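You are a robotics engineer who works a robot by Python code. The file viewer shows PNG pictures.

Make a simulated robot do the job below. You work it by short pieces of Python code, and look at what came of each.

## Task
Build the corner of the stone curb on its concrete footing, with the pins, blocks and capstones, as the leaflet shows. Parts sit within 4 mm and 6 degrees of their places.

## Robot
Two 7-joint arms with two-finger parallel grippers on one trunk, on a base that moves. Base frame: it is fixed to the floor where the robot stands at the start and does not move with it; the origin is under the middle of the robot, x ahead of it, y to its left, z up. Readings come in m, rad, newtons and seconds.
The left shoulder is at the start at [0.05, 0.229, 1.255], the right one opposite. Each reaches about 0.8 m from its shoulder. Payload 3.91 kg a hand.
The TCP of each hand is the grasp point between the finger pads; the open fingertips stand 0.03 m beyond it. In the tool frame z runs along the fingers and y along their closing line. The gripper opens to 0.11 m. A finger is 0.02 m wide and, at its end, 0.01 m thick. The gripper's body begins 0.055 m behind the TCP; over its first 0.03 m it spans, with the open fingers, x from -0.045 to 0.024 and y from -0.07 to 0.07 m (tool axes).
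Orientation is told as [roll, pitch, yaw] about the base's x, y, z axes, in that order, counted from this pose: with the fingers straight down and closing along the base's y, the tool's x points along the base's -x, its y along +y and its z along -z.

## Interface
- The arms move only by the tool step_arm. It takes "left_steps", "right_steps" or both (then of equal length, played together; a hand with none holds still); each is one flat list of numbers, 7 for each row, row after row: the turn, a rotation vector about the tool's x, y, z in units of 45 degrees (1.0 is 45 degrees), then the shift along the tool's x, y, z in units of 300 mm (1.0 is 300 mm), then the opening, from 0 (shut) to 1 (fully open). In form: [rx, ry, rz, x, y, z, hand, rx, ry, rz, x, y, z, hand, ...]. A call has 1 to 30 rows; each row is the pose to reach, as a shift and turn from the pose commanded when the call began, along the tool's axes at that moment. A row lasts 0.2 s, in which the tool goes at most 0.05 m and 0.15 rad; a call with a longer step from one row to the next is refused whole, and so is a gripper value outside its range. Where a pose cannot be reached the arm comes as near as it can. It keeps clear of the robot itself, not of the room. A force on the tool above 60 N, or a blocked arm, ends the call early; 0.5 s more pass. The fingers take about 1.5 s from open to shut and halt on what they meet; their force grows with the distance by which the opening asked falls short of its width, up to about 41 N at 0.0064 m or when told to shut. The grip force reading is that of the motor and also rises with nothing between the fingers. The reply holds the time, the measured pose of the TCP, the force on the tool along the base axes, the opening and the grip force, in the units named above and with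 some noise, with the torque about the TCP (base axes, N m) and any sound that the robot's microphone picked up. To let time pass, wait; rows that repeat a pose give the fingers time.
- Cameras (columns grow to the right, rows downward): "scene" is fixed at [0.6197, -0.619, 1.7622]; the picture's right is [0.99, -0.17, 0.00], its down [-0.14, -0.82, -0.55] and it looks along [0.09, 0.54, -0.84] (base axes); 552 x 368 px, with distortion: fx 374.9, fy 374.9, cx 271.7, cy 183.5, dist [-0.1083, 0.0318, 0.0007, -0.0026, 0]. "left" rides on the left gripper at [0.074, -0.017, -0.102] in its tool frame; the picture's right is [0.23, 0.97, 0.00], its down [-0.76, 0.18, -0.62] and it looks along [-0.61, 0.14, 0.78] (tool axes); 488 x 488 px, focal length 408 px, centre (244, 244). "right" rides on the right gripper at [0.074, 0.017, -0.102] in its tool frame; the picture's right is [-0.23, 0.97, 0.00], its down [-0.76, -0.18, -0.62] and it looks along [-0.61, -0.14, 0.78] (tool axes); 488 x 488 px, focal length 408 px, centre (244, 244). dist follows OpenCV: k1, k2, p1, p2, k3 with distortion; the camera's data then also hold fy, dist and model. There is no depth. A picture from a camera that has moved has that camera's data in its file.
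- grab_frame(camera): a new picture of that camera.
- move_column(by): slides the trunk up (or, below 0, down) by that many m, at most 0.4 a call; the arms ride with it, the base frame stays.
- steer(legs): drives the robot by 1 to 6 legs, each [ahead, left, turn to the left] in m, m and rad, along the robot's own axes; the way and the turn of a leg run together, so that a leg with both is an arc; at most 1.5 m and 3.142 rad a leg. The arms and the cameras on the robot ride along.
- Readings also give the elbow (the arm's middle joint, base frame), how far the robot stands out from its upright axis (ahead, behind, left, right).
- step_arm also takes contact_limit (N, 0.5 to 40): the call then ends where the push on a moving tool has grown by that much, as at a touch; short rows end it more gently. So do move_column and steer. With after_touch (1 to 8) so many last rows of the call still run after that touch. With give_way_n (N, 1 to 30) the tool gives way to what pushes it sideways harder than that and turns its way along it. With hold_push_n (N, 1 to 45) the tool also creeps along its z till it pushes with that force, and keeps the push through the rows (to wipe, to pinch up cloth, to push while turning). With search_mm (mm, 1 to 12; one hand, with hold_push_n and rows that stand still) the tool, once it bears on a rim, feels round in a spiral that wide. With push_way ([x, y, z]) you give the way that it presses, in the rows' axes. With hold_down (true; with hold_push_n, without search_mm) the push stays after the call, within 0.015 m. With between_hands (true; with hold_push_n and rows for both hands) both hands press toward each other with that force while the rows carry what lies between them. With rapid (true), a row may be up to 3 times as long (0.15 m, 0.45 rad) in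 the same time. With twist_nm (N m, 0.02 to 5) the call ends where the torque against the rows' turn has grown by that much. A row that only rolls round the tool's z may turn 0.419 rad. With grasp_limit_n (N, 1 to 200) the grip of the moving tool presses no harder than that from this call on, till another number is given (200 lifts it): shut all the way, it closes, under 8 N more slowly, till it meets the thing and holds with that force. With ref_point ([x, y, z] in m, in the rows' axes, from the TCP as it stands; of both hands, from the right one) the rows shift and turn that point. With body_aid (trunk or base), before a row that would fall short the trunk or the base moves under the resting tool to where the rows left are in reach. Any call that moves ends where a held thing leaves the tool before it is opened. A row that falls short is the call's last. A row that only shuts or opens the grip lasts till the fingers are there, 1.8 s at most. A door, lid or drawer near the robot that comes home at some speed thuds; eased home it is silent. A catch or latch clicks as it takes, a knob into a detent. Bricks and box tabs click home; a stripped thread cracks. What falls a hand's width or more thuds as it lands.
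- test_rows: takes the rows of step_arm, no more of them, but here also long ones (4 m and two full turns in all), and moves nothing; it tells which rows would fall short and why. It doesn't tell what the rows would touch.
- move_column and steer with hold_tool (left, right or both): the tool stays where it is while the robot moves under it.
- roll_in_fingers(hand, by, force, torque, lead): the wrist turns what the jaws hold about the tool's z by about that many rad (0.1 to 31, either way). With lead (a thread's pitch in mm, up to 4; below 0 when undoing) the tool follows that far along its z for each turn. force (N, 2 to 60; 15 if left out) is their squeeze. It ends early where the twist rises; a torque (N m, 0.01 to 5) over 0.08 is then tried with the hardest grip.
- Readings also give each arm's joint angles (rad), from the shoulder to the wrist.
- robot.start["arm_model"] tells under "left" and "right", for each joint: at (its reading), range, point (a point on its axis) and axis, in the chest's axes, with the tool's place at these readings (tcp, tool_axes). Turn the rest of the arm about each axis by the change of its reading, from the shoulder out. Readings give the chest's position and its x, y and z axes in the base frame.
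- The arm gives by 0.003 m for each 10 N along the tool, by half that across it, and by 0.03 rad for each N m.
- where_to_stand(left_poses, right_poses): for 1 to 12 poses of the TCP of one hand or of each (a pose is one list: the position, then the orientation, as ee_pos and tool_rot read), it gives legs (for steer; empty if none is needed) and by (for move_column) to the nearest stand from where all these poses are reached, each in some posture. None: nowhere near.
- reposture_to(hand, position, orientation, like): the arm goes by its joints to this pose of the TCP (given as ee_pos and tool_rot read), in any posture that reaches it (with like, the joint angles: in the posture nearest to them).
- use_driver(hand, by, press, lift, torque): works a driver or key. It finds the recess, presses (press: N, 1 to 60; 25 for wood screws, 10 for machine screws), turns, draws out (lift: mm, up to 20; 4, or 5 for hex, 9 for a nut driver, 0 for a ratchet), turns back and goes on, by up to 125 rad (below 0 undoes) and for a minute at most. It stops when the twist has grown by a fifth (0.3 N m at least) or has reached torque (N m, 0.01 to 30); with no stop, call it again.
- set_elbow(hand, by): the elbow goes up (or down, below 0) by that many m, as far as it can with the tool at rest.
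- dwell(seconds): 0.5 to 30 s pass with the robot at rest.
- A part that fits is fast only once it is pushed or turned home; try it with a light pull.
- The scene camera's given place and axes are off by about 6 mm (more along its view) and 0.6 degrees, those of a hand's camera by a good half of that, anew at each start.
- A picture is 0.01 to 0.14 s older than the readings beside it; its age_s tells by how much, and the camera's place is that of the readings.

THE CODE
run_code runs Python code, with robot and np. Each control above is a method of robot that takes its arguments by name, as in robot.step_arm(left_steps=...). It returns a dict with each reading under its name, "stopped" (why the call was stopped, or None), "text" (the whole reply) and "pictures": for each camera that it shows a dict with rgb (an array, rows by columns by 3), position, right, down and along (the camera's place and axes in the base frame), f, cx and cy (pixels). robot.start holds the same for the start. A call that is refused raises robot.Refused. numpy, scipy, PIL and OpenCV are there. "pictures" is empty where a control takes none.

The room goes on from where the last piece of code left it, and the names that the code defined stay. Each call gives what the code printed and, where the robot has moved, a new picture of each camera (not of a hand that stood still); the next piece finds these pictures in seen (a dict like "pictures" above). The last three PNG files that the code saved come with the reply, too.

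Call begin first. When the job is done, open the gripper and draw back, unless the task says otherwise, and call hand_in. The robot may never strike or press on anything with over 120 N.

Request:
begin()

```text
The code runs in /workdir/runs/start0.
t: 0.0
left_ee_pos: [0.3785, 0.1738, 1.2125]
left_tool_rot: [-0.001, -0.001, 0.002]
left_ft_force: [0.0, 0.7, -0.8]
left_ft_torque: [0.04, 0.01, -0.02]
left_finger_gap: 0.1098
left_finger_force: 0.1
left_joint angles: [1.871, 0.819, -1.426, 1.997, 1.916, -1.808, 1.237]
left_elbow: [0.2658, 0.441, 1.3259]
right_ee_pos: [0.3878, -0.1495, 1.1958]
right_tool_rot: [-0.001, 0.001, 0.0]
right_ft_force: [0.2, -0.6, 0.1]
right_ft_torque: [-0.02, 0.01, 0.01]
right_finger_gap: 0.1098
right_finger_force: 0.0
right_joint angles: [1.592, 0.689, -1.152, 1.965, -1.379, 1.962, -1.824]
right_elbow: [0.302, -0.4121, 1.2697]
trunk travel left (down, up): [-0.475, 0.028]
robot x, y, heading: [0.001, -0.0027, 0.001]
stands out: [0.434, 0.295, 0.504, 0.48]
chest position: [0.001, -0.0003, 1.2547]
chest axes: [[1.0, 0.0, 0.0], [0.0, 1.0, 0.0], [0.0, 0.0, 1.0]]
at 0 s; pictures: scene, right, left
```

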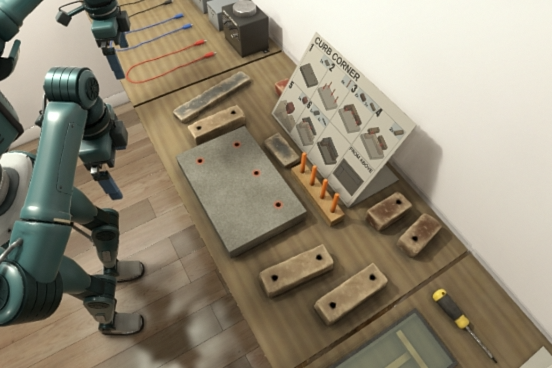

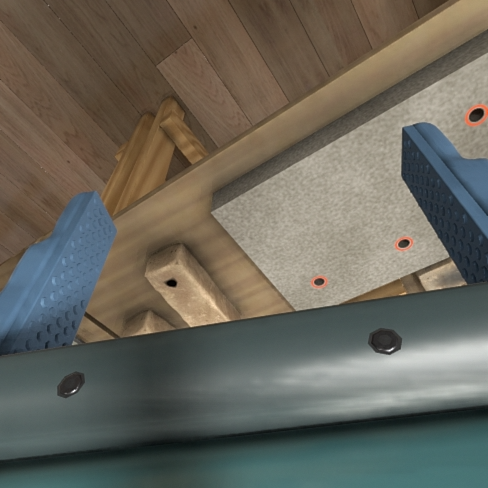

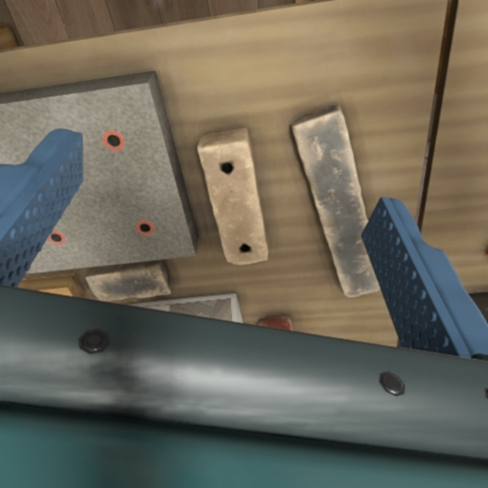

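```python
from PIL import Image
import cv2, os
print(robot.start.keys())
print(robot.start['text'])
p=robot.start['pictures']
for k,v in p.items():
    print(k,{a:b for a,b in v.items() if a!='rgb'})
im=Image.fromarray(p['scene']['rgb'])
im.crop((260,20,430,220)).resize((170*6,200*6),Image.LANCZOS).save('a.png')
im.crop((160,60,460,340)).resize((300*4,280*4),Image.LANCZOS).save('b.png')
print(robot.start['arm_model'])
```

```text
dict_keys(['stopped', 'text', 't', 'left_ee_pos', 'left_tool_rot', 'left_ft_force', 'left_ft_torque', 'left_finger_gap', 'left_finger_force', 'left_joint angles', 'left_elbow', 'right_ee_pos', 'right_tool_rot', 'right_ft_force', 'right_ft_torque', 'right_finger_gap', 'right_finger_force', 'right_joint angles', 'right_elbow', 'trunk travel left (down, up)', 'robot x, y, heading', 'stands out', 'chest position', 'chest axes', 'pictures', 'arm_model'])
t: 0.0
left_ee_pos: [0.3785, 0.1738, 1.2125]
left_tool_rot: [-0.001, -0.001, 0.002]
left_ft_force: [0.0, 0.7, -0.8]
left_ft_torque: [0.04, 0.01, -0.02]
left_finger_gap: 0.1098
left_finger_force: 0.1
left_joint angles: [1.871, 0.819, -1.426, 1.997, 1.916, -1.808, 1.237]
left_elbow: [0.2658, 0.441, 1.3259]
right_ee_pos: [0.3878, -0.1495, 1.1958]
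right_tool_rot: [-0.001, 0.001, 0.0]
right_ft_force: [0.2, -0.6, 0.1]
right_ft_torque: [-0.02, 0.01, 0.01]
right_finger_gap: 0.1098
right_finger_force: 0.0
right_joint angles: [1.592, 0.689, -1.152, 1.965, -1.379, 1.962, -1.824]
right_elbow: [0.302, -0.4121, 1.2697]
trunk travel left (down, up): [-0.475, 0.028]
robot x, y, heading: [0.001, -0.0027, 0.001]
stands out: [0.434, 0.295, 0.504, 0.48]
chest position: [0.001, -0.0003, 1.2547]
chest axes: [[1.0, 0.0, 0.0], [0.0, 1.0, 0.0], [0.0, 0.0, 1.0]]
scene {'position': array([ 0.6197, -0.619 ,  1.7622]), 'right': array([ 0.9861, -0.1662,  0.    ]), 'down': array([-0.139 , -0.8248, -0.548 ]), 'along': array([ 0.0911,  0.5404, -0.8365]), 'f': 374.9, 'cx': 271.7, 'cy': 183.5, 'fy': 374.9, 'dist': array([-0.1083,  0.0318,  0.0007, -0.0026,  0.    ]), 'model': 'radial', 'age_s': 0.038}
right {'position': array([ 0.3142, -0.1324,  1.2981]), 'right': array([2.265e-01, 9.740e-01, 2.000e-04]), 'down': array([ 0.7623, -0.1774,  0.6224]), 'along': array([ 0.6063, -0.1409, -0.7827]), 'f': 407.5, 'cx': 244.0, 'cy': 244.0, 'age_s': 0.031}
left {'position': array([0.3042, 0.1562, 1.3142]), 'right': array([-2.283e-01,  9.736e-01, -9.000e-04]), 'down': array([0.7613, 0.1791, 0.6232]), 'along': array([ 0.6069,  0.1416, -0.7821]), 'f': 407.5, 'cx': 244.0, 'cy': 244.0, 'age_s': 0.043}
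{'left': {'at': [1.87012, 0.81786, -1.42646, 1.99701, 1.91567, -1.80816, 1.23674], 'range': [[-1.15192, 2.96706], [-0.40143, 2.56563], [-2.56563, 2.56563], [0.03491, 2.51327], [-2.86234, 2.86234], [-2.00713, 2.00713], [-3.00197, 3.00197]], 'point': [[0.05, 0.1646, 0.0], [0.05, 0.229, 0.0], [0.1108, 0.2969, 0.0188], [0.2655, 0.4417, 0.0695], [0.3134, 0.3613, 0.0987], [0.3786, 0.174, 0.1468], [0.3786, 0.174, 0.0918]], 'axis': [[0.0, -1.0, 0.0], [-0.2949, 0.0, 0.9555], [-0.6534, -0.7297, -0.2016], [0.3921, -0.0983, -0.9147], [-0.3195, 0.9178, -0.2356], [-0.9444, -0.3288, 0.0001], [-0.0001, 0.0005, 1.0]], 'slides': [False, False, False, False, False, False, False], 'tcp': [0.3786, 0.1739, -0.0432], 'tool_axes': [[-1.0, -0.0009, -0.0001], [-0.0009, 1.0, -0.0005], [0.0001, -0.0005, -1.0]]}, 'right': {'at': [1.59139, 0.68906, -1.15192, 1.96576, -1.37968, 1.96088, -1.82352], 'range': [[-1.15192, 2.96706], [-0.40143, 2.56563], [-2.56563, 2.56563], [0.03491, 2.51327], [-2.86234, 2.86234], [-2.00713, 2.00713], [-3.00197, 3.00197]], 'point': [[0.05, -0.1646, 0.0], [0.05, -0.229, 0.0], [0.1218, -0.2881, 0.0015], [0.3007, -0.412, 0.0133], [0.3415, -0.3323, 0.0533], [0.3887, -0.1496, 0.1309], [0.3887, -0.1496, 0.0759]], 'axis': [[0.0, -1.0, 0.0], [0.0206, 0.0, -0.9998], [0.7717, -0.6358, 0.0159], [-0.2773, -0.3139, 0.908], [0.2313, 0.8955, 0.3802], [-0.9682, 0.25, 0.0], [0.0, -0.0001, -1.0]], 'slides': [False, False, False, False, False, False, False], 'tcp': [0.3887, -0.1497, -0.0591], 'tool_axes': [[-1.0, 0.0, 0.0], [0.0, 1.0, -0.0001], [0.0, -0.0001, -1.0]]}}
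at 0 s; pictures: a.png, b.png
```

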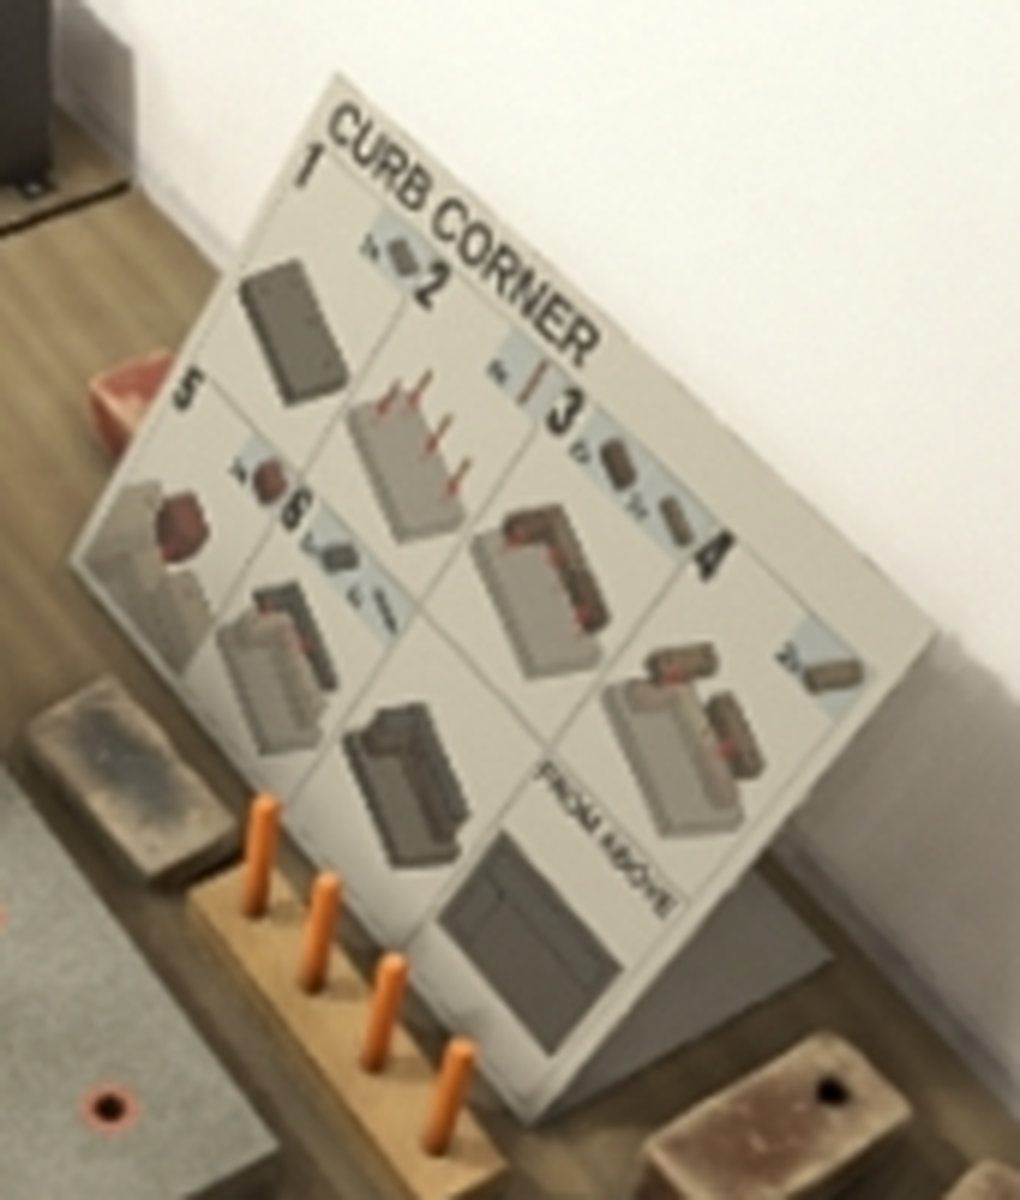

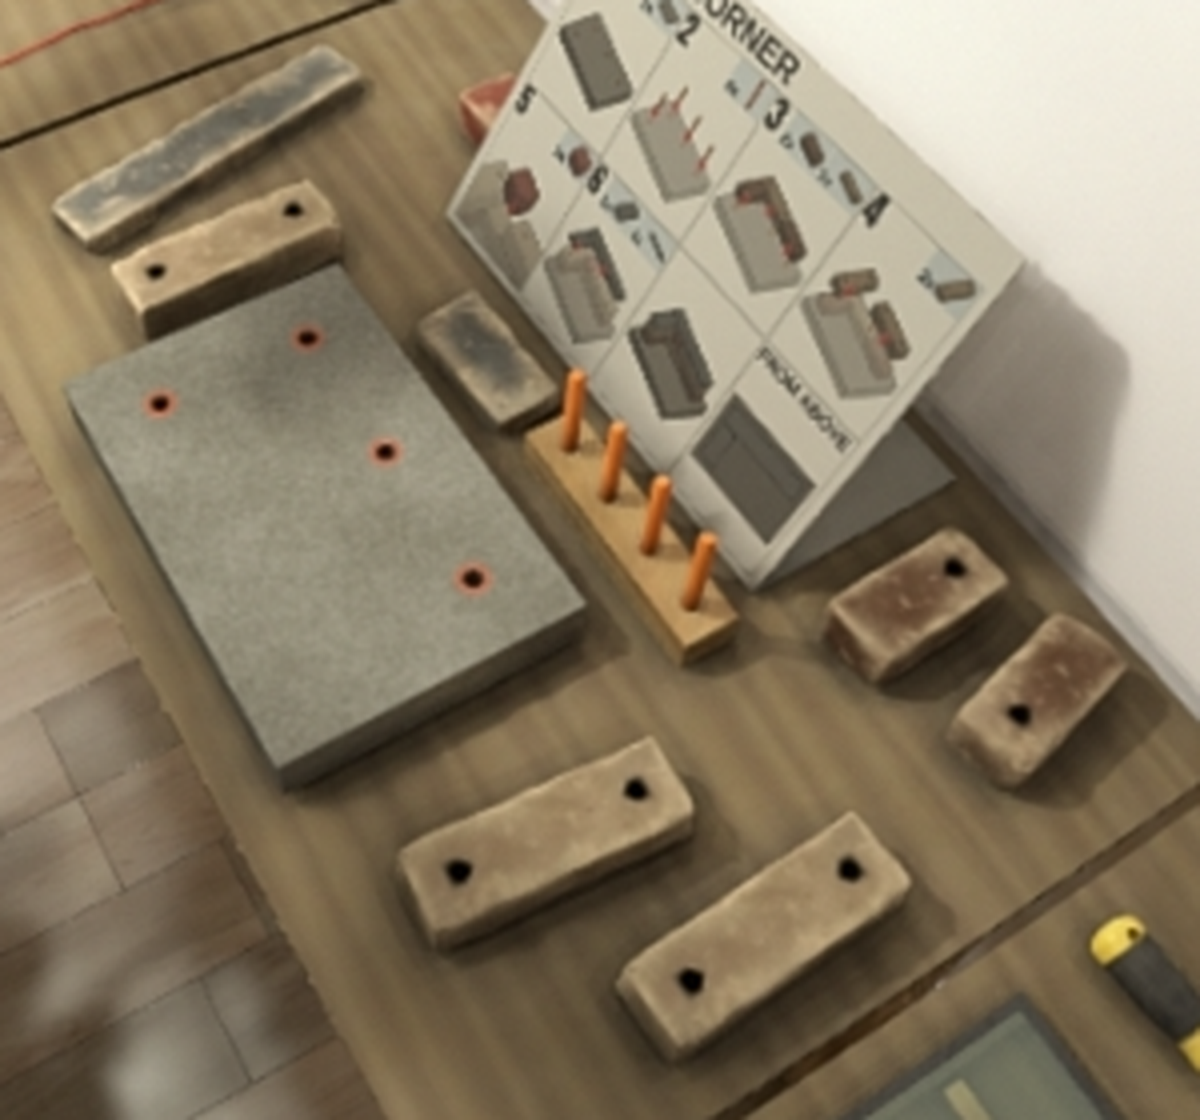

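```python
from scipy.spatial.transform import Rotation as Rot
from scipy.optimize import least_squares
np.set_printoptions(precision=4,suppress=True,linewidth=150)
R0=np.diag([-1.,1,-1])
def rpy2R(r): return Rot.from_euler('xyz',r).as_matrix()@R0
def R2rpy(R): return Rot.from_matrix(R@R0.T).as_euler('xyz')
def camR(c): return np.array([c['right'],c['down'],c['along']])
def ray(c,uv):
    u,v=uv
    if 'dist' in c:
        K=np.array([[c['f'],0,c['cx']],[0,c['fy'],c['cy']],[0,0,1]])
        x,y=cv2.undistortPoints(np.array([[[u,v]]],float),K,np.array(c['dist'],float)).ravel()
    else: x,y=(u-c['cx'])/c['f'],(v-c['cy'])/c['f']
    d=camR(c).T@np.array([x,y,1.]); return np.array(c['position']),d/np.linalg.norm(d)
def proj(c,P):
    P=np.atleast_2d(np.array(P,float)); q=(P-c['position'])@camR(c).T
    if 'dist' in c:
        K=np.array([[c['f'],0,c['cx']],[0,c['fy'],c['cy']],[0,0,1]])
        return cv2.projectPoints(q,np.zeros(3),np.zeros(3),K,np.array(c['dist'],float))[0].reshape(-1,2)
    return q[:,:2]/q[:,2:]*c['f']+[c['cx'],c['cy']]
def onz(c,uv,z):
    o,d=ray(c,uv); return o+d*(z-o[2])/d[2]
def tri(obs):
    A=np.zeros((3,3));b=np.zeros(3)
    for c,uv in obs:
        o,d=ray(c,uv);M=np.eye(3)-np.outer(d,d);A+=M;b+=M@o
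    P=np.linalg.solve(A,b)
    return P,[np.round(proj(c,P)[0]-uv,1) for c,uv in obs]
P0=robot.start['pictures']
S,L,Rr=P0['scene'],P0['left'],P0['right']
print(tri([(S,(200,161)),(L,(114,141))]))
print(tri([(S,(236.7,144.5)),(L,(145,228))]))
print(tri([(S,(256.3,173)),(L,(56,238)),(Rr,(404,243))]))
print(tri([(S,(278.2,204.7)),(Rr,(319,282))]))
print(tri([(S,(200,161)),(L,(114,141)),(Rr,(477,115))]))
print('blk',tri([(S,(199,128)),(L,(227,168))]),tri([(S,(233,112.3)),(L,(245,248))]))
print('blk',tri([(S,(274.7,277.8)),(Rr,(171,283))]))
```

```text
(array([0.5234, 0.0584, 0.8886]), [array([ 0.4, -0.4]), array([-0.6, -1.4])])
(array([0.6359, 0.1016, 0.8891]), [array([ 0.3, -0.4]), array([-0.5, -1.2])])
(array([ 0.678 , -0.0091,  0.8887]), [array([-0. , -0.9]), array([ 1.2, -1.8]), array([-2.4,  1.5])])
(array([ 0.722 , -0.1213,  0.8856]), [array([ 0.2, -0.6]), array([-1.1, -0.6])])
(array([0.522 , 0.0606, 0.8894]), [array([-0.2, -1.1]), array([ 1.3, -1.8]), array([-4.3,  2.3])])
blk (array([0.5277, 0.1874, 0.8885]), [array([ 0.3, -0.3]), array([-0.5, -1.2])]) (array([0.6389, 0.2351, 0.8894]), [array([ 0.2, -0.3]), array([-0.4, -0.9])])
blk (array([ 0.6775, -0.322 ,  0.8862]), [array([ 0.1, -0.2]), array([-0.3, -0.2])])
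at 0 s; pictures: none, as the robot has not moved
```

```python
def topdown(c,z,x0,x1,y0,y1,res=0.001,th=0.0,org=(0,0),grid=0.05):
    # picture: up = +a axis, left = +b axis ; (a,b) frame rotated th about org
    a=np.arange(x1,x0,-res); b=np.arange(y1,y0,-res)
    A,B=np.meshgrid(a,b,indexing='ij')
    X=org[0]+A*np.cos(th)-B*np.sin(th); Y=org[1]+A*np.sin(th)+B*np.cos(th)
    P=np.stack([X.ravel(),Y.ravel(),np.full(X.size,z)],1)
    q=(P-c['position'])@camR(c).T
    x=q[:,0]/q[:,2];y=q[:,1]/q[:,2]
    if 'dist' in c:
        k1,k2,p1,p2,k3=c['dist'];r2=x*x+y*y;f=1+k1*r2+k2*r2*r2
        x,y=x*f+2*p1*x*y+p2*(r2+2*x*x),y*f+p1*(r2+2*y*y)+2*p2*x*y
    u=(x*c['f']+c['cx']).reshape(A.shape).astype(np.float32);v=(y*c['f']+c['cy']).reshape(A.shape).astype(np.float32)
    u[(q[:,2]<=0).reshape(A.shape)]=-100
    out=cv2.remap(np.ascontiguousarray(c['rgb']),u,v,cv2.INTER_CUBIC)
    if grid:
        ov=out.copy()
        for g in np.arange(np.ceil(x0/grid)*grid,x1,grid):
            r=int(round((x1-g)/res));cv2.line(ov,(0,r),(out.shape[1],r),(0,255,255),1)
        for g in np.arange(np.ceil(y0/grid)*grid,y1,grid):
            r=int(round((y1-g)/res));cv2.line(ov,(r,0),(r,out.shape[0]),(0,255,255),1)
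        out=cv2.addWeighted(ov,0.3,out,0.7,0)
        for g in np.arange(np.ceil(x0/grid)*grid,x1,grid):
            r=int(round((x1-g)/res));cv2.putText(out,'%.3g'%round(g,4),(0,r),0,0.4,(255,255,0),1)
        for g in np.arange(np.ceil(y0/grid)*grid,y1,grid):
            r=int(round((y1-g)/res));cv2.putText(out,'%.3g'%round(g,4),(r,12),0,0.4,(255,255,0),1)
    return out
def save(a,n): Image.fromarray(a).save(n)
TH=np.radians(21)
save(topdown(S,0.888,0.3,1.1,-0.8,0.4,0.001,TH),'a.png')
for uv in [(130,108),(200,235),(270,368),(282,52),(470,252)]:
    P=onz(S,uv,0.85);print(P, P[0]*np.cos(TH)+P[1]*np.sin(TH),-P[0]*np.sin(TH)+P[1]*np.cos(TH))
for uv in [(143,268),(143,322),(100,322)]:
    print(onz(S,uv,0.02))
```

```text
[0.293  0.3554 0.85  ] 0.40092381853742226 0.2268162494430179
[ 0.5023 -0.1605  0.85  ] 0.4113951009837412 -0.32979297900861426
[ 0.6337 -0.5166  0.85  ] 0.40648129633024666 -0.7093387682681931
[0.8591 0.56   0.85  ] 1.0027412182315856 0.21497037928953133
[ 1.2081 -0.3347  0.85  ] 1.007967917792841 -0.7454069254493916
[0.105  0.1227 0.02  ]
[ 0.1061 -0.1406  0.02  ]
[-0.0931 -0.1122  0.02  ]
at 0 s; pictures: a.png
```

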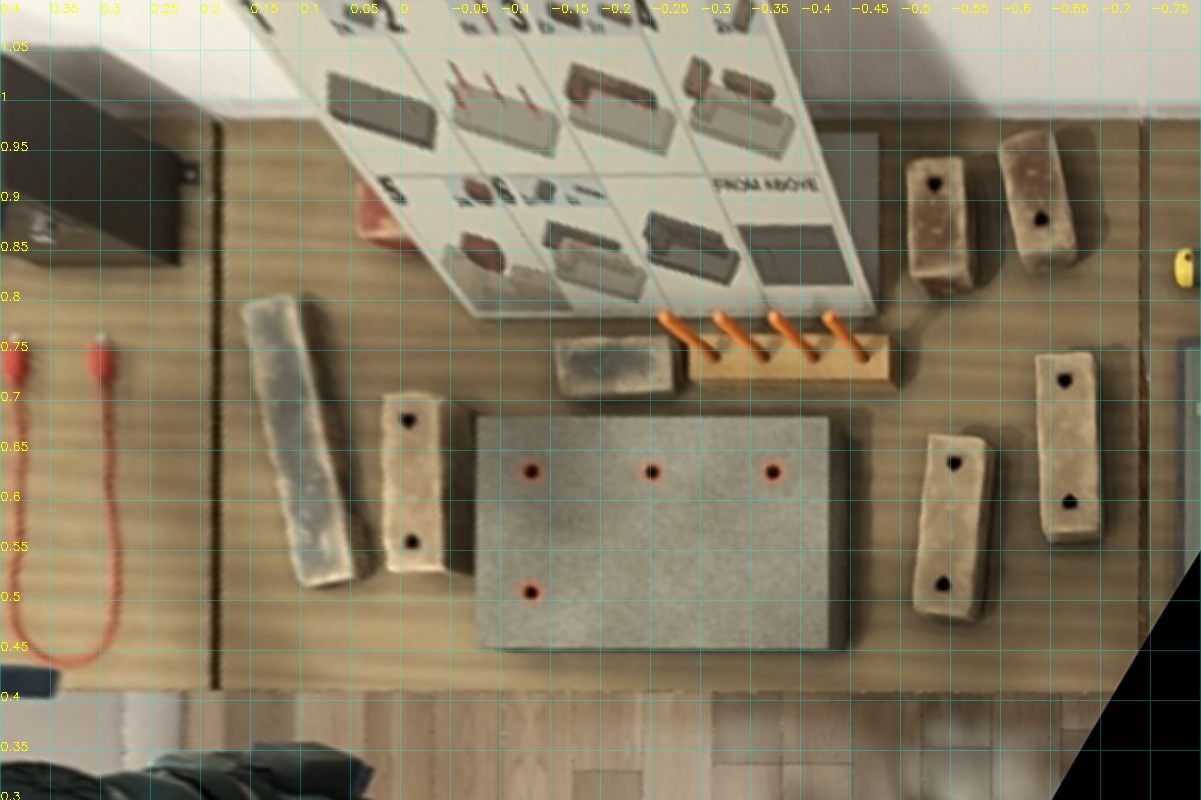

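```python
last=robot.start
def show(r):
    print(r['text'])
r=robot.steer(legs=[[0,0,TH],[0.13,-0.25,0]])
show(r); last=r
```

```text
t: 4.2
left_ee_pos: [0.4988, 0.1141, 1.2106]
left_tool_rot: [0.0, -0.001, 0.361]
left_ft_force: [-0.3, 0.5, -0.6]
left_ft_torque: [-0.03, -0.02, 0.0]
left_finger_gap: 0.1098
left_finger_force: 0.1
left_joint angles: [1.871, 0.819, -1.426, 1.997, 1.916, -1.808, 1.237]
left_elbow: [0.3018, 0.3218, 1.3243]
right_ee_pos: [0.622, -0.1855, 1.1955]
right_tool_rot: [0.001, -0.001, 0.358]
right_ft_force: [0.1, 0.1, 0.7]
right_ft_torque: [-0.01, 0.0, -0.01]
right_finger_gap: 0.1098
right_finger_force: 0.0
right_joint angles: [1.592, 0.689, -1.152, 1.965, -1.381, 1.962, -1.824]
right_elbow: [0.6327, -0.4622, 1.2681]
trunk travel left (down, up): [-0.475, 0.028]
robot x, y, heading: [0.2044, -0.1851, 0.361]
stands out: [0.434, 0.295, 0.504, 0.48]
chest position: [0.2064, -0.1824, 1.2556]
chest axes: [[0.936, 0.352, -0.0002], [-0.352, 0.936, 0.0002], [0.0002, -0.0001, 1.0]]
at 4 s; pictures: scene, right, left
```

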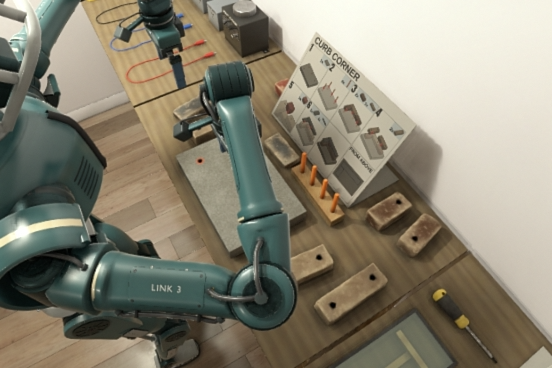

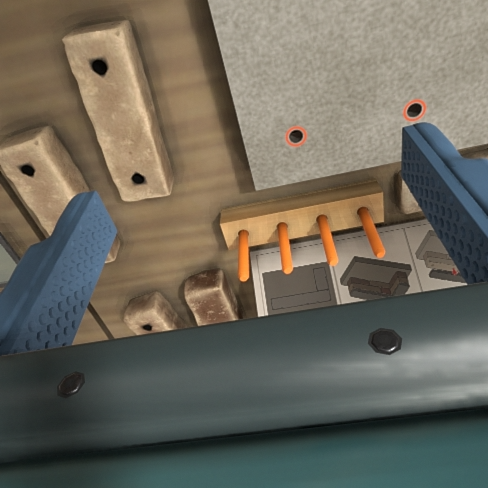

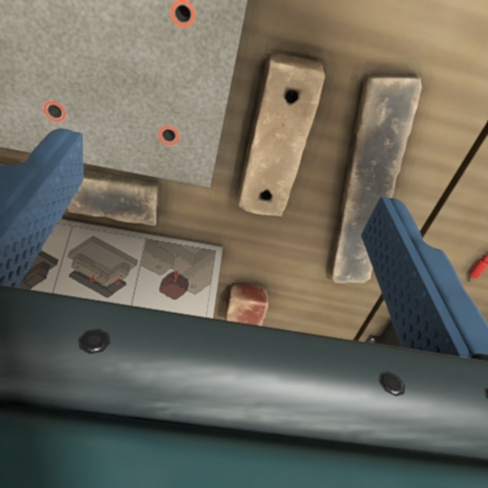

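```python
RT=Rot.from_euler('z',TH).as_matrix()
def W(a,b,z): return RT@np.array([a,b,z],float)
def T(P): return RT.T@np.array(P,float)
def ori(yaw=0,pitch=0,roll=0):
    # degrees, table frame; pitch>0 : fingers point forward (in the yawed frame)
    return RT@Rot.from_euler('z',yaw,degrees=True).as_matrix()@Rot.from_euler('y',-pitch,degrees=True).as_matrix()@Rot.from_euler('x',roll,degrees=True).as_matrix()@R0
GR={'left':1.0,'right':1.0}
def pose(h): return np.array(last[h+'_ee_pos']),rpy2R(last[h+'_tool_rot'])
def brief(h,r=None):
    r=r or last
    p=T(r[h+'_ee_pos']);R=rpy2R(r[h+'_tool_rot']);e=Rot.from_matrix(RT.T@R@R0.T).as_euler('xyz',degrees=True)
    print(h,'t',r['t'],'p',p,'yaw %.1f pitch %.1f roll %.1f'%(e[2],-e[1],e[0]),'F',np.round(T(r[h+'_ft_force']),1),'M',np.round(T(r[h+'_ft_torque']),2),'gap',r[h+'_finger_gap'],'gf',r[h+'_finger_force'],'stop',r['stopped'])
    for l in r['text'].split('\n'):
        k=l.split(':')[0]
        if k not in r or k in('sound',): print('   |',l)
def mkrows(p0,R0_,way,g,step=0.04,astep=0.12):
    rows=[];pc,Rc=p0,R0_
    for (p,R) in way:
        rv=Rot.from_matrix(Rc.T@R).as_rotvec()
        n=max(1,int(np.ceil(max(np.linalg.norm(p-pc)/step,np.linalg.norm(rv)/astep))))
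        for i in range(1,n+1):
            s=i/n;pi=pc+(p-pc)*s;Ri=Rc@Rot.from_rotvec(rv*s).as_matrix()
            rows.append((pi,Ri,g))
        pc,Rc=p,R
    return rows
def enc(p0,R0_,rows):
    out=[]
    for p,R,g in rows:
        out+=list(Rot.from_matrix(R0_.T@R).as_rotvec()/(np.pi/4))+list(R0_.T@(p-p0)/0.3)+[g]
    return [float(x) for x in out]
def go(h,p=None,R=None,g=None,step=0.04,astep=0.12,way=None,hold=0,quiet=False,**kw):
    global last
    p0,Rc=pose(h)
    if g is not None: GR[h]=g
    if way is None: way=[(p0 if p is None else np.array(p),Rc if R is None else R)]
    rows=mkrows(p0,Rc,way,GR[h],step,astep)
    rows+= [rows[-1]]*hold
    while rows:
        ch,rows=rows[:30],rows[30:]
        p0,Rc=pose(h)
        last=robot.step_arm(**{h+'_steps':enc(p0,Rc,ch)},**kw)
        if last['stopped']: break
    if not quiet: brief(h)
    return last
def test(h,way):
    p0,Rc=pose(h)
    r=robot.test_rows(**{h+'_steps':enc(p0,Rc,[(p,R,GR[h]) for p,R in way])})
    print(r['text']);return r
def snap(cam):
    r=robot.grab_frame(camera=cam);return r['pictures'][cam]
def view(c,n,s=2,rot=True,crop=None):
    im=Image.fromarray(c['rgb'])
    if crop: im=im.crop(crop)
    im=im.resize((int(im.width*s),int(im.height*s)),Image.LANCZOS)
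    if rot: im=im.rotate(180)
    im.save(n)
P1=dict(seen)
print(T(tri([(S,(272,113.5)),(P1['left'],(222,246))])[0]),T(tri([(S,(348,207)),(P1['right'],(252,251))])[0]))
print(T(last['chest position']))
test('right',[(W(0.66,-0.36,1.10),ori(0,40))])
test('left',[(W(0.66,-0.16,1.10),ori(0,40))])
```

```text
[ 0.8086 -0.0378  0.8409] [ 0.8126 -0.457   0.8369]
[ 0.1273 -0.2443  1.2556]
every row is in reach
every row is in reach
at 4 s; pictures: scene
```

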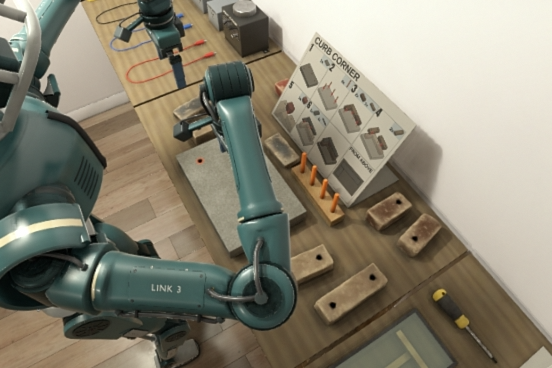

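```python
go('right',W(0.66,-0.37,1.12),ori(0,40))
go('left',W(0.66,-0.13,1.12),ori(0,40))
c1=snap('right');c2=snap('left')
view(c1,'a.png',2.5,crop=(0,0,488,340));view(c2,'b.png',2.5,crop=(0,0,488,340))
```

```text
right t 5.9 p [ 0.6586 -0.3697  1.1169] yaw 0.3 pitch 40.0 roll -0.4 F [-0.   1.1  0. ] M [-0.02  0.01 -0.03] gap 0.1098 gf 0.0 stop None
left t 7.6 p [ 0.6579 -0.1305  1.1198] yaw -0.2 pitch 39.9 roll -0.2 F [-0.7  0.3 -0.8] M [ 0.   -0.02 -0.03] gap 0.1098 gf 0.1 stop None
at 8 s; pictures: scene, right, left, a.png, b.png
```

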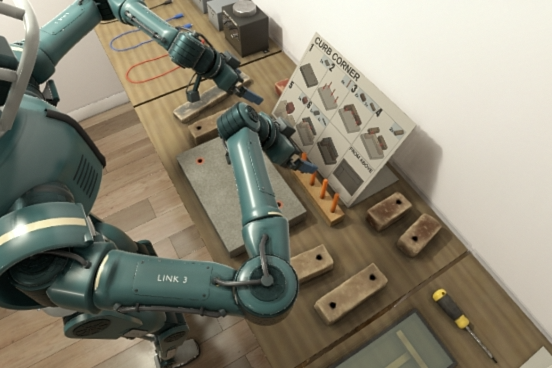

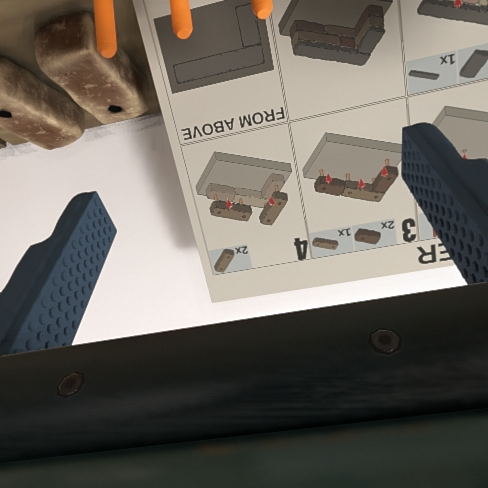

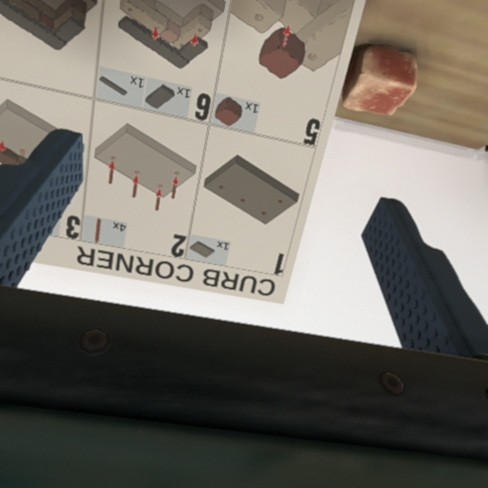

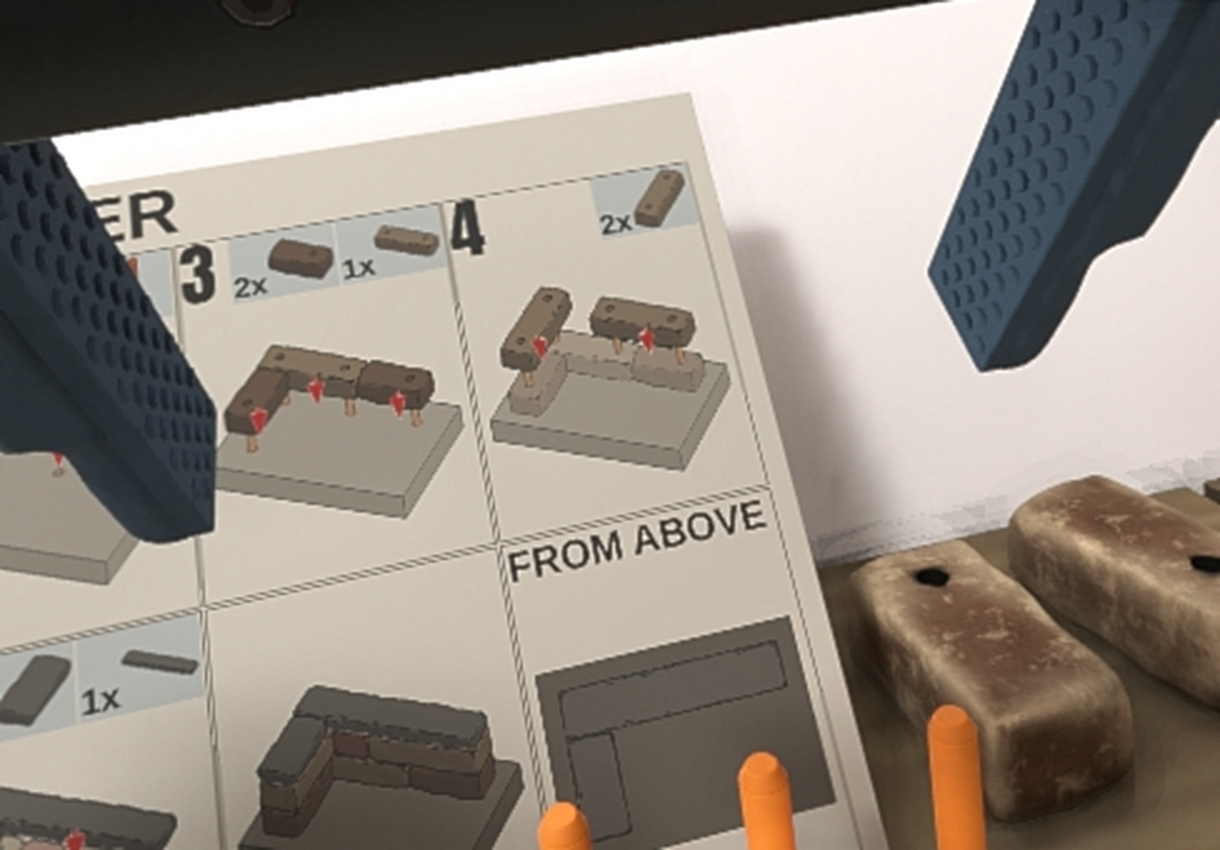

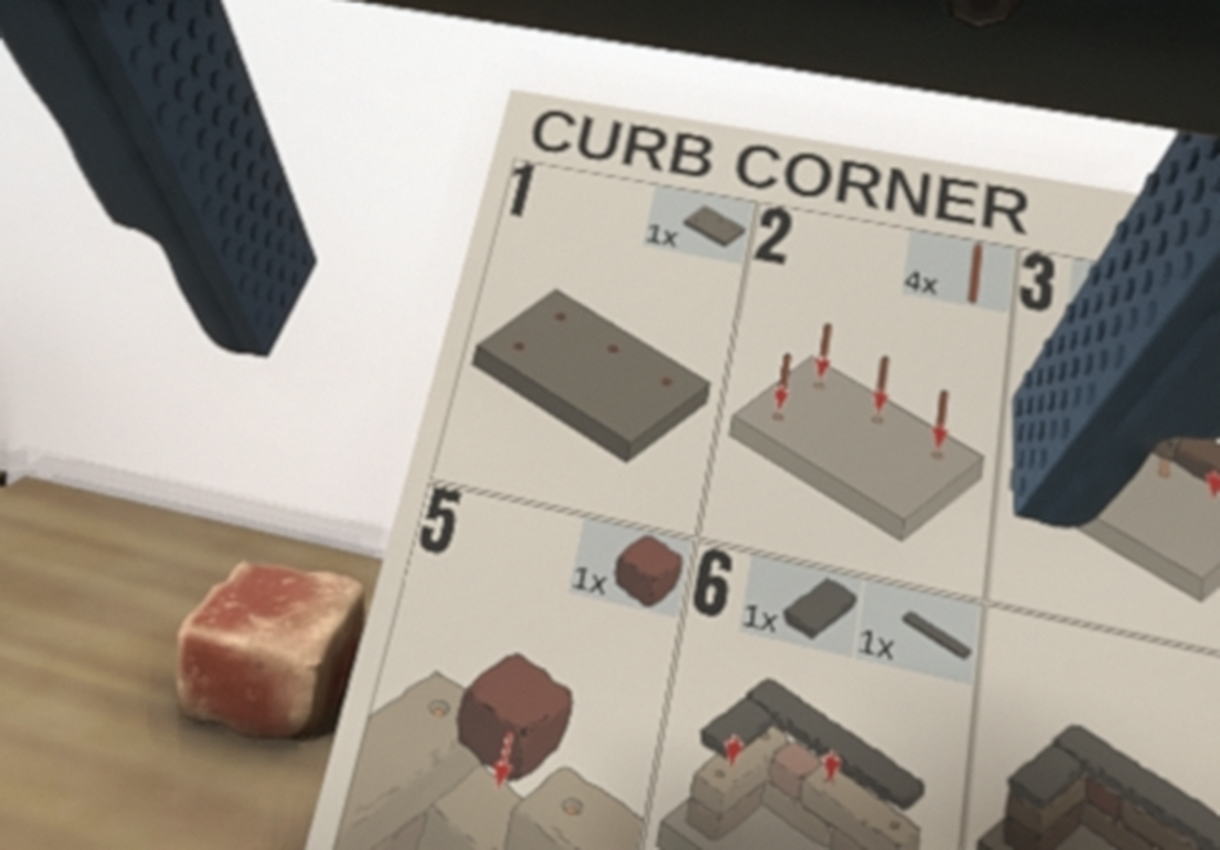

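```python
print(T(tri([(S,(316,32)),(c2,(283,304))])[0]),T(tri([(S,(415.5,125.5)),(c1,(212,302))])[0]))
go('left',W(0.55,0.05,1.15),ori(0,0))
go('right',W(0.71,-0.36,1.05),ori(0,30))
c3=snap('right')
go('right',W(0.71,-0.20,1.05),ori(0,30))
c4=snap('right')
view(c3,'a.png',2.5,crop=(0,0,488,340));view(c4,'b.png',2.5,crop=(0,0,488,340))
```

```text
[ 0.9521 -0.0414  1.1143] [ 0.9536 -0.4596  1.1117]
left t 9.2 p [0.5514 0.0507 1.1526] yaw 0.3 pitch -0.0 roll -0.1 F [0.2 0.6 0.1] M [-0.01  0.    0.  ] gap 0.1098 gf 0.1 stop None
right t 10.2 p [ 0.7105 -0.359   1.0515] yaw -0.1 pitch 29.7 roll 0.2 F [0.1 0.2 0.3] M [-0.04 -0.    0.02] gap 0.1098 gf 0.0 stop None
right t 11.5 p [ 0.709  -0.199   1.0532] yaw -0.2 pitch 30.0 roll 0.1 F [ 0.  -0.8  0.8] M [-0.01 -0.02 -0.02] gap 0.1098 gf 0.1 stop None
at 11 s; pictures: scene, right, left, a.png, b.png
```

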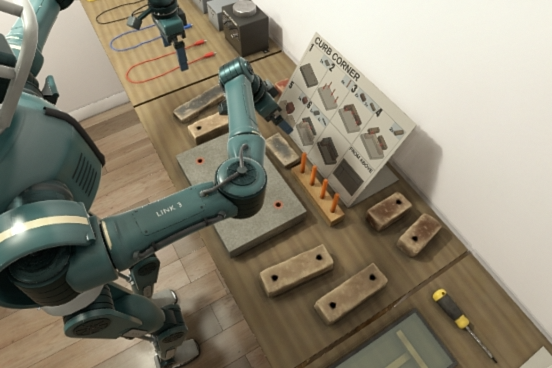

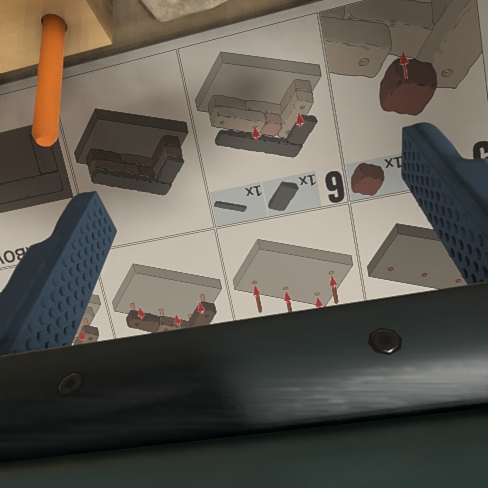

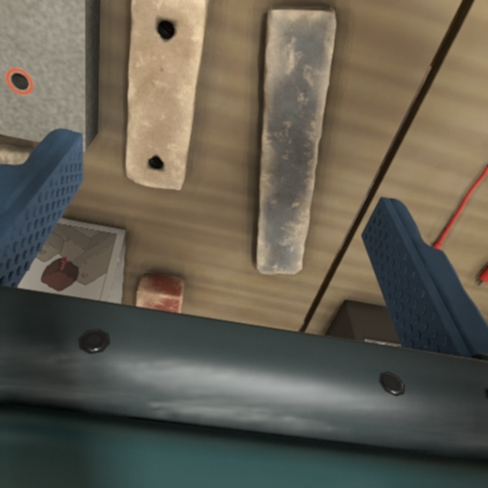

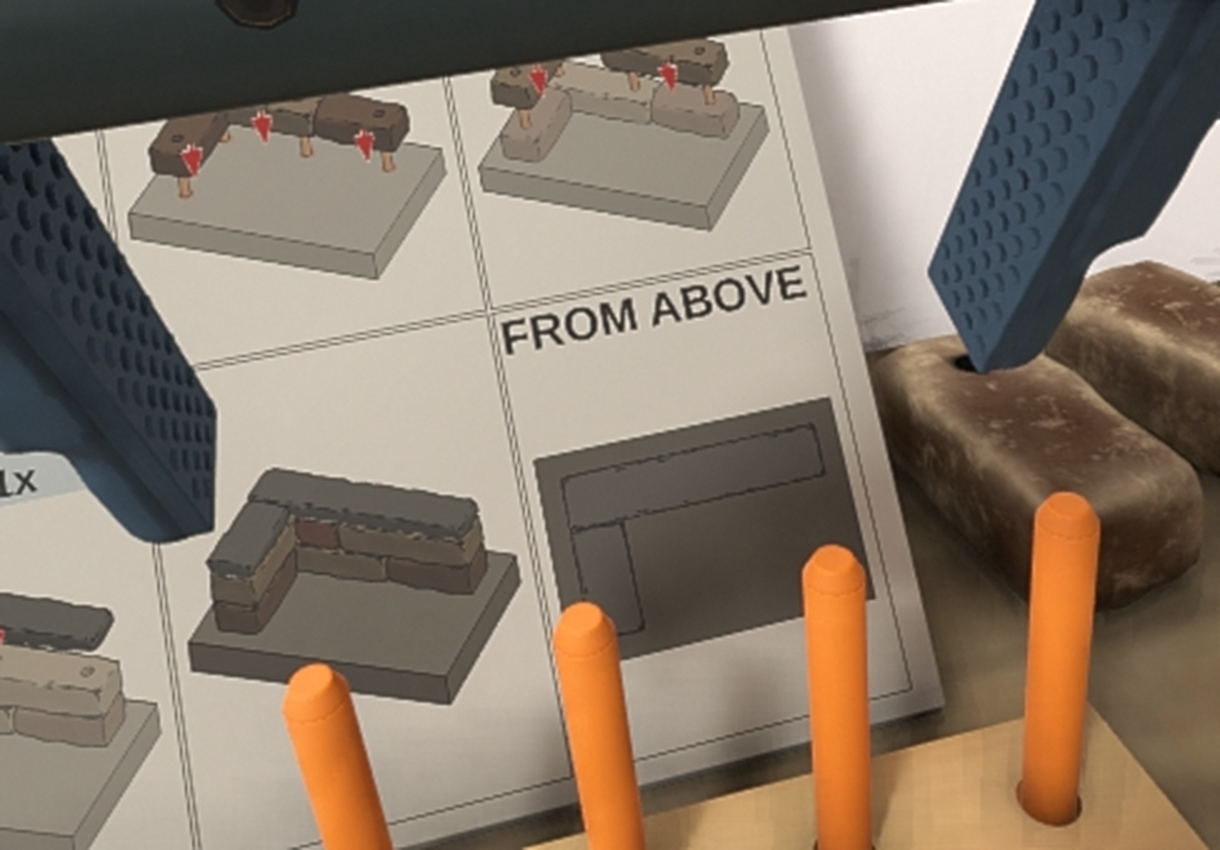

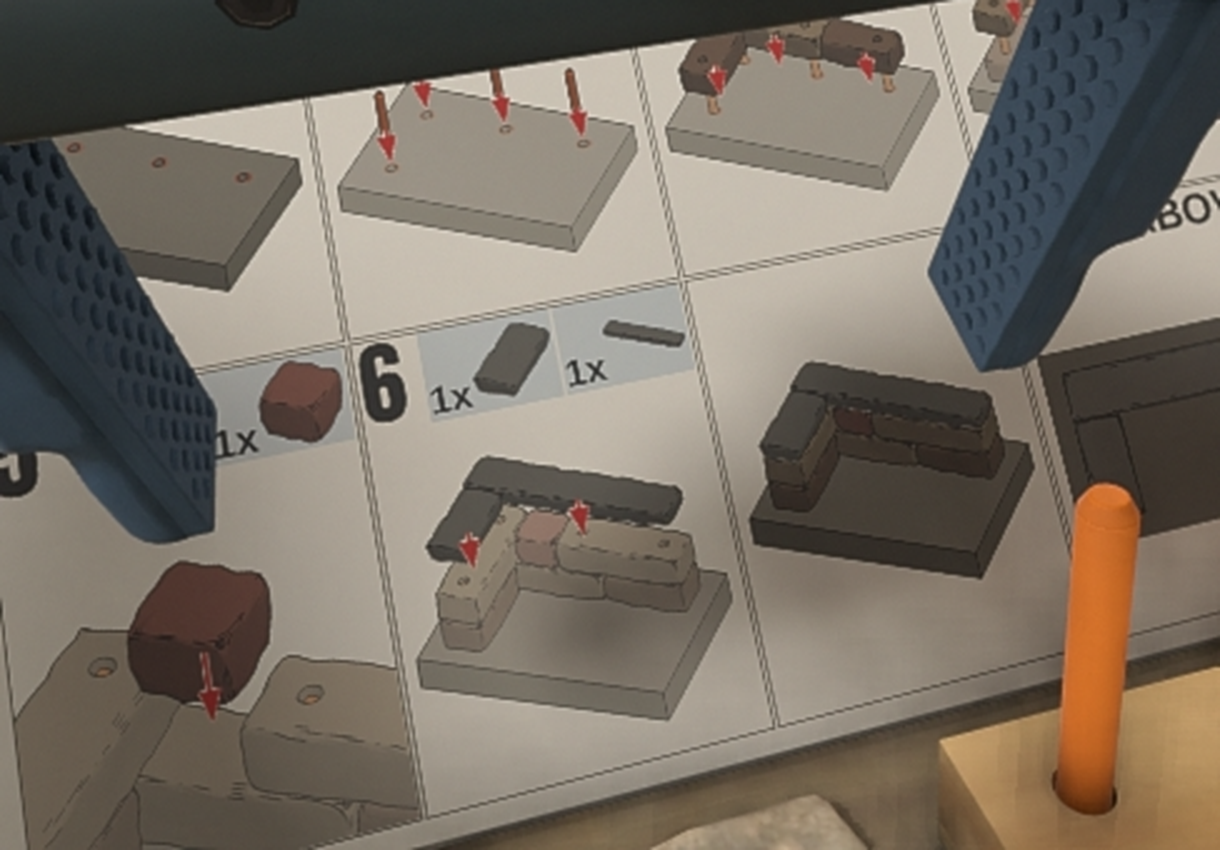

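```python
def planeview(c,o,ex,ey,w,h,res):
    U,V=np.meshgrid(np.arange(0,w,res),np.arange(0,h,res))
    P=o+U.reshape(-1,1)*ex+V.reshape(-1,1)*ey
    uv=proj(c,P).astype(np.float32)
    return cv2.remap(np.ascontiguousarray(c['rgb']),uv[:,0].reshape(U.shape),uv[:,1].reshape(U.shape),cv2.INTER_CUBIC)
TL=W(0.953,-0.040,1.113);BL=W(0.8105,-0.038,0.839)
ex=W(0,-1,0);ey=(BL-TL)/np.linalg.norm(BL-TL)
go('right',W(0.72,-0.39,1.08),ori(0,15))
c5=snap('right')
a=planeview(c3,TL+ex*0.30+ey*0.19,ex,ey,0.13,0.11,0.00013)
save(np.clip((a/255.)**0.6*255,0,255).astype(np.uint8),'a.png')
a=planeview(c1,TL+ex*0.20+ey*0.03,ex,ey,0.23,0.14,0.0002)
save(np.clip((a/255.)**0.7*255,0,255).astype(np.uint8),'b.png')
a=planeview(c4,TL+ex*0.0+ey*0.16,ex,ey,0.32,0.15,0.00023)
save(np.clip((a/255.)**0.7*255,0,255).astype(np.uint8),'c.png')
```

```text
right t 13.0 p [ 0.7223 -0.3945  1.0785] yaw 0.7 pitch 15.1 roll -0.1 F [-0.  -0.9  0.6] M [ 0.   -0.02  0.02] gap 0.1098 gf 0.0 stop None
at 13 s; pictures: scene, right, a.png, b.png, c.png
```

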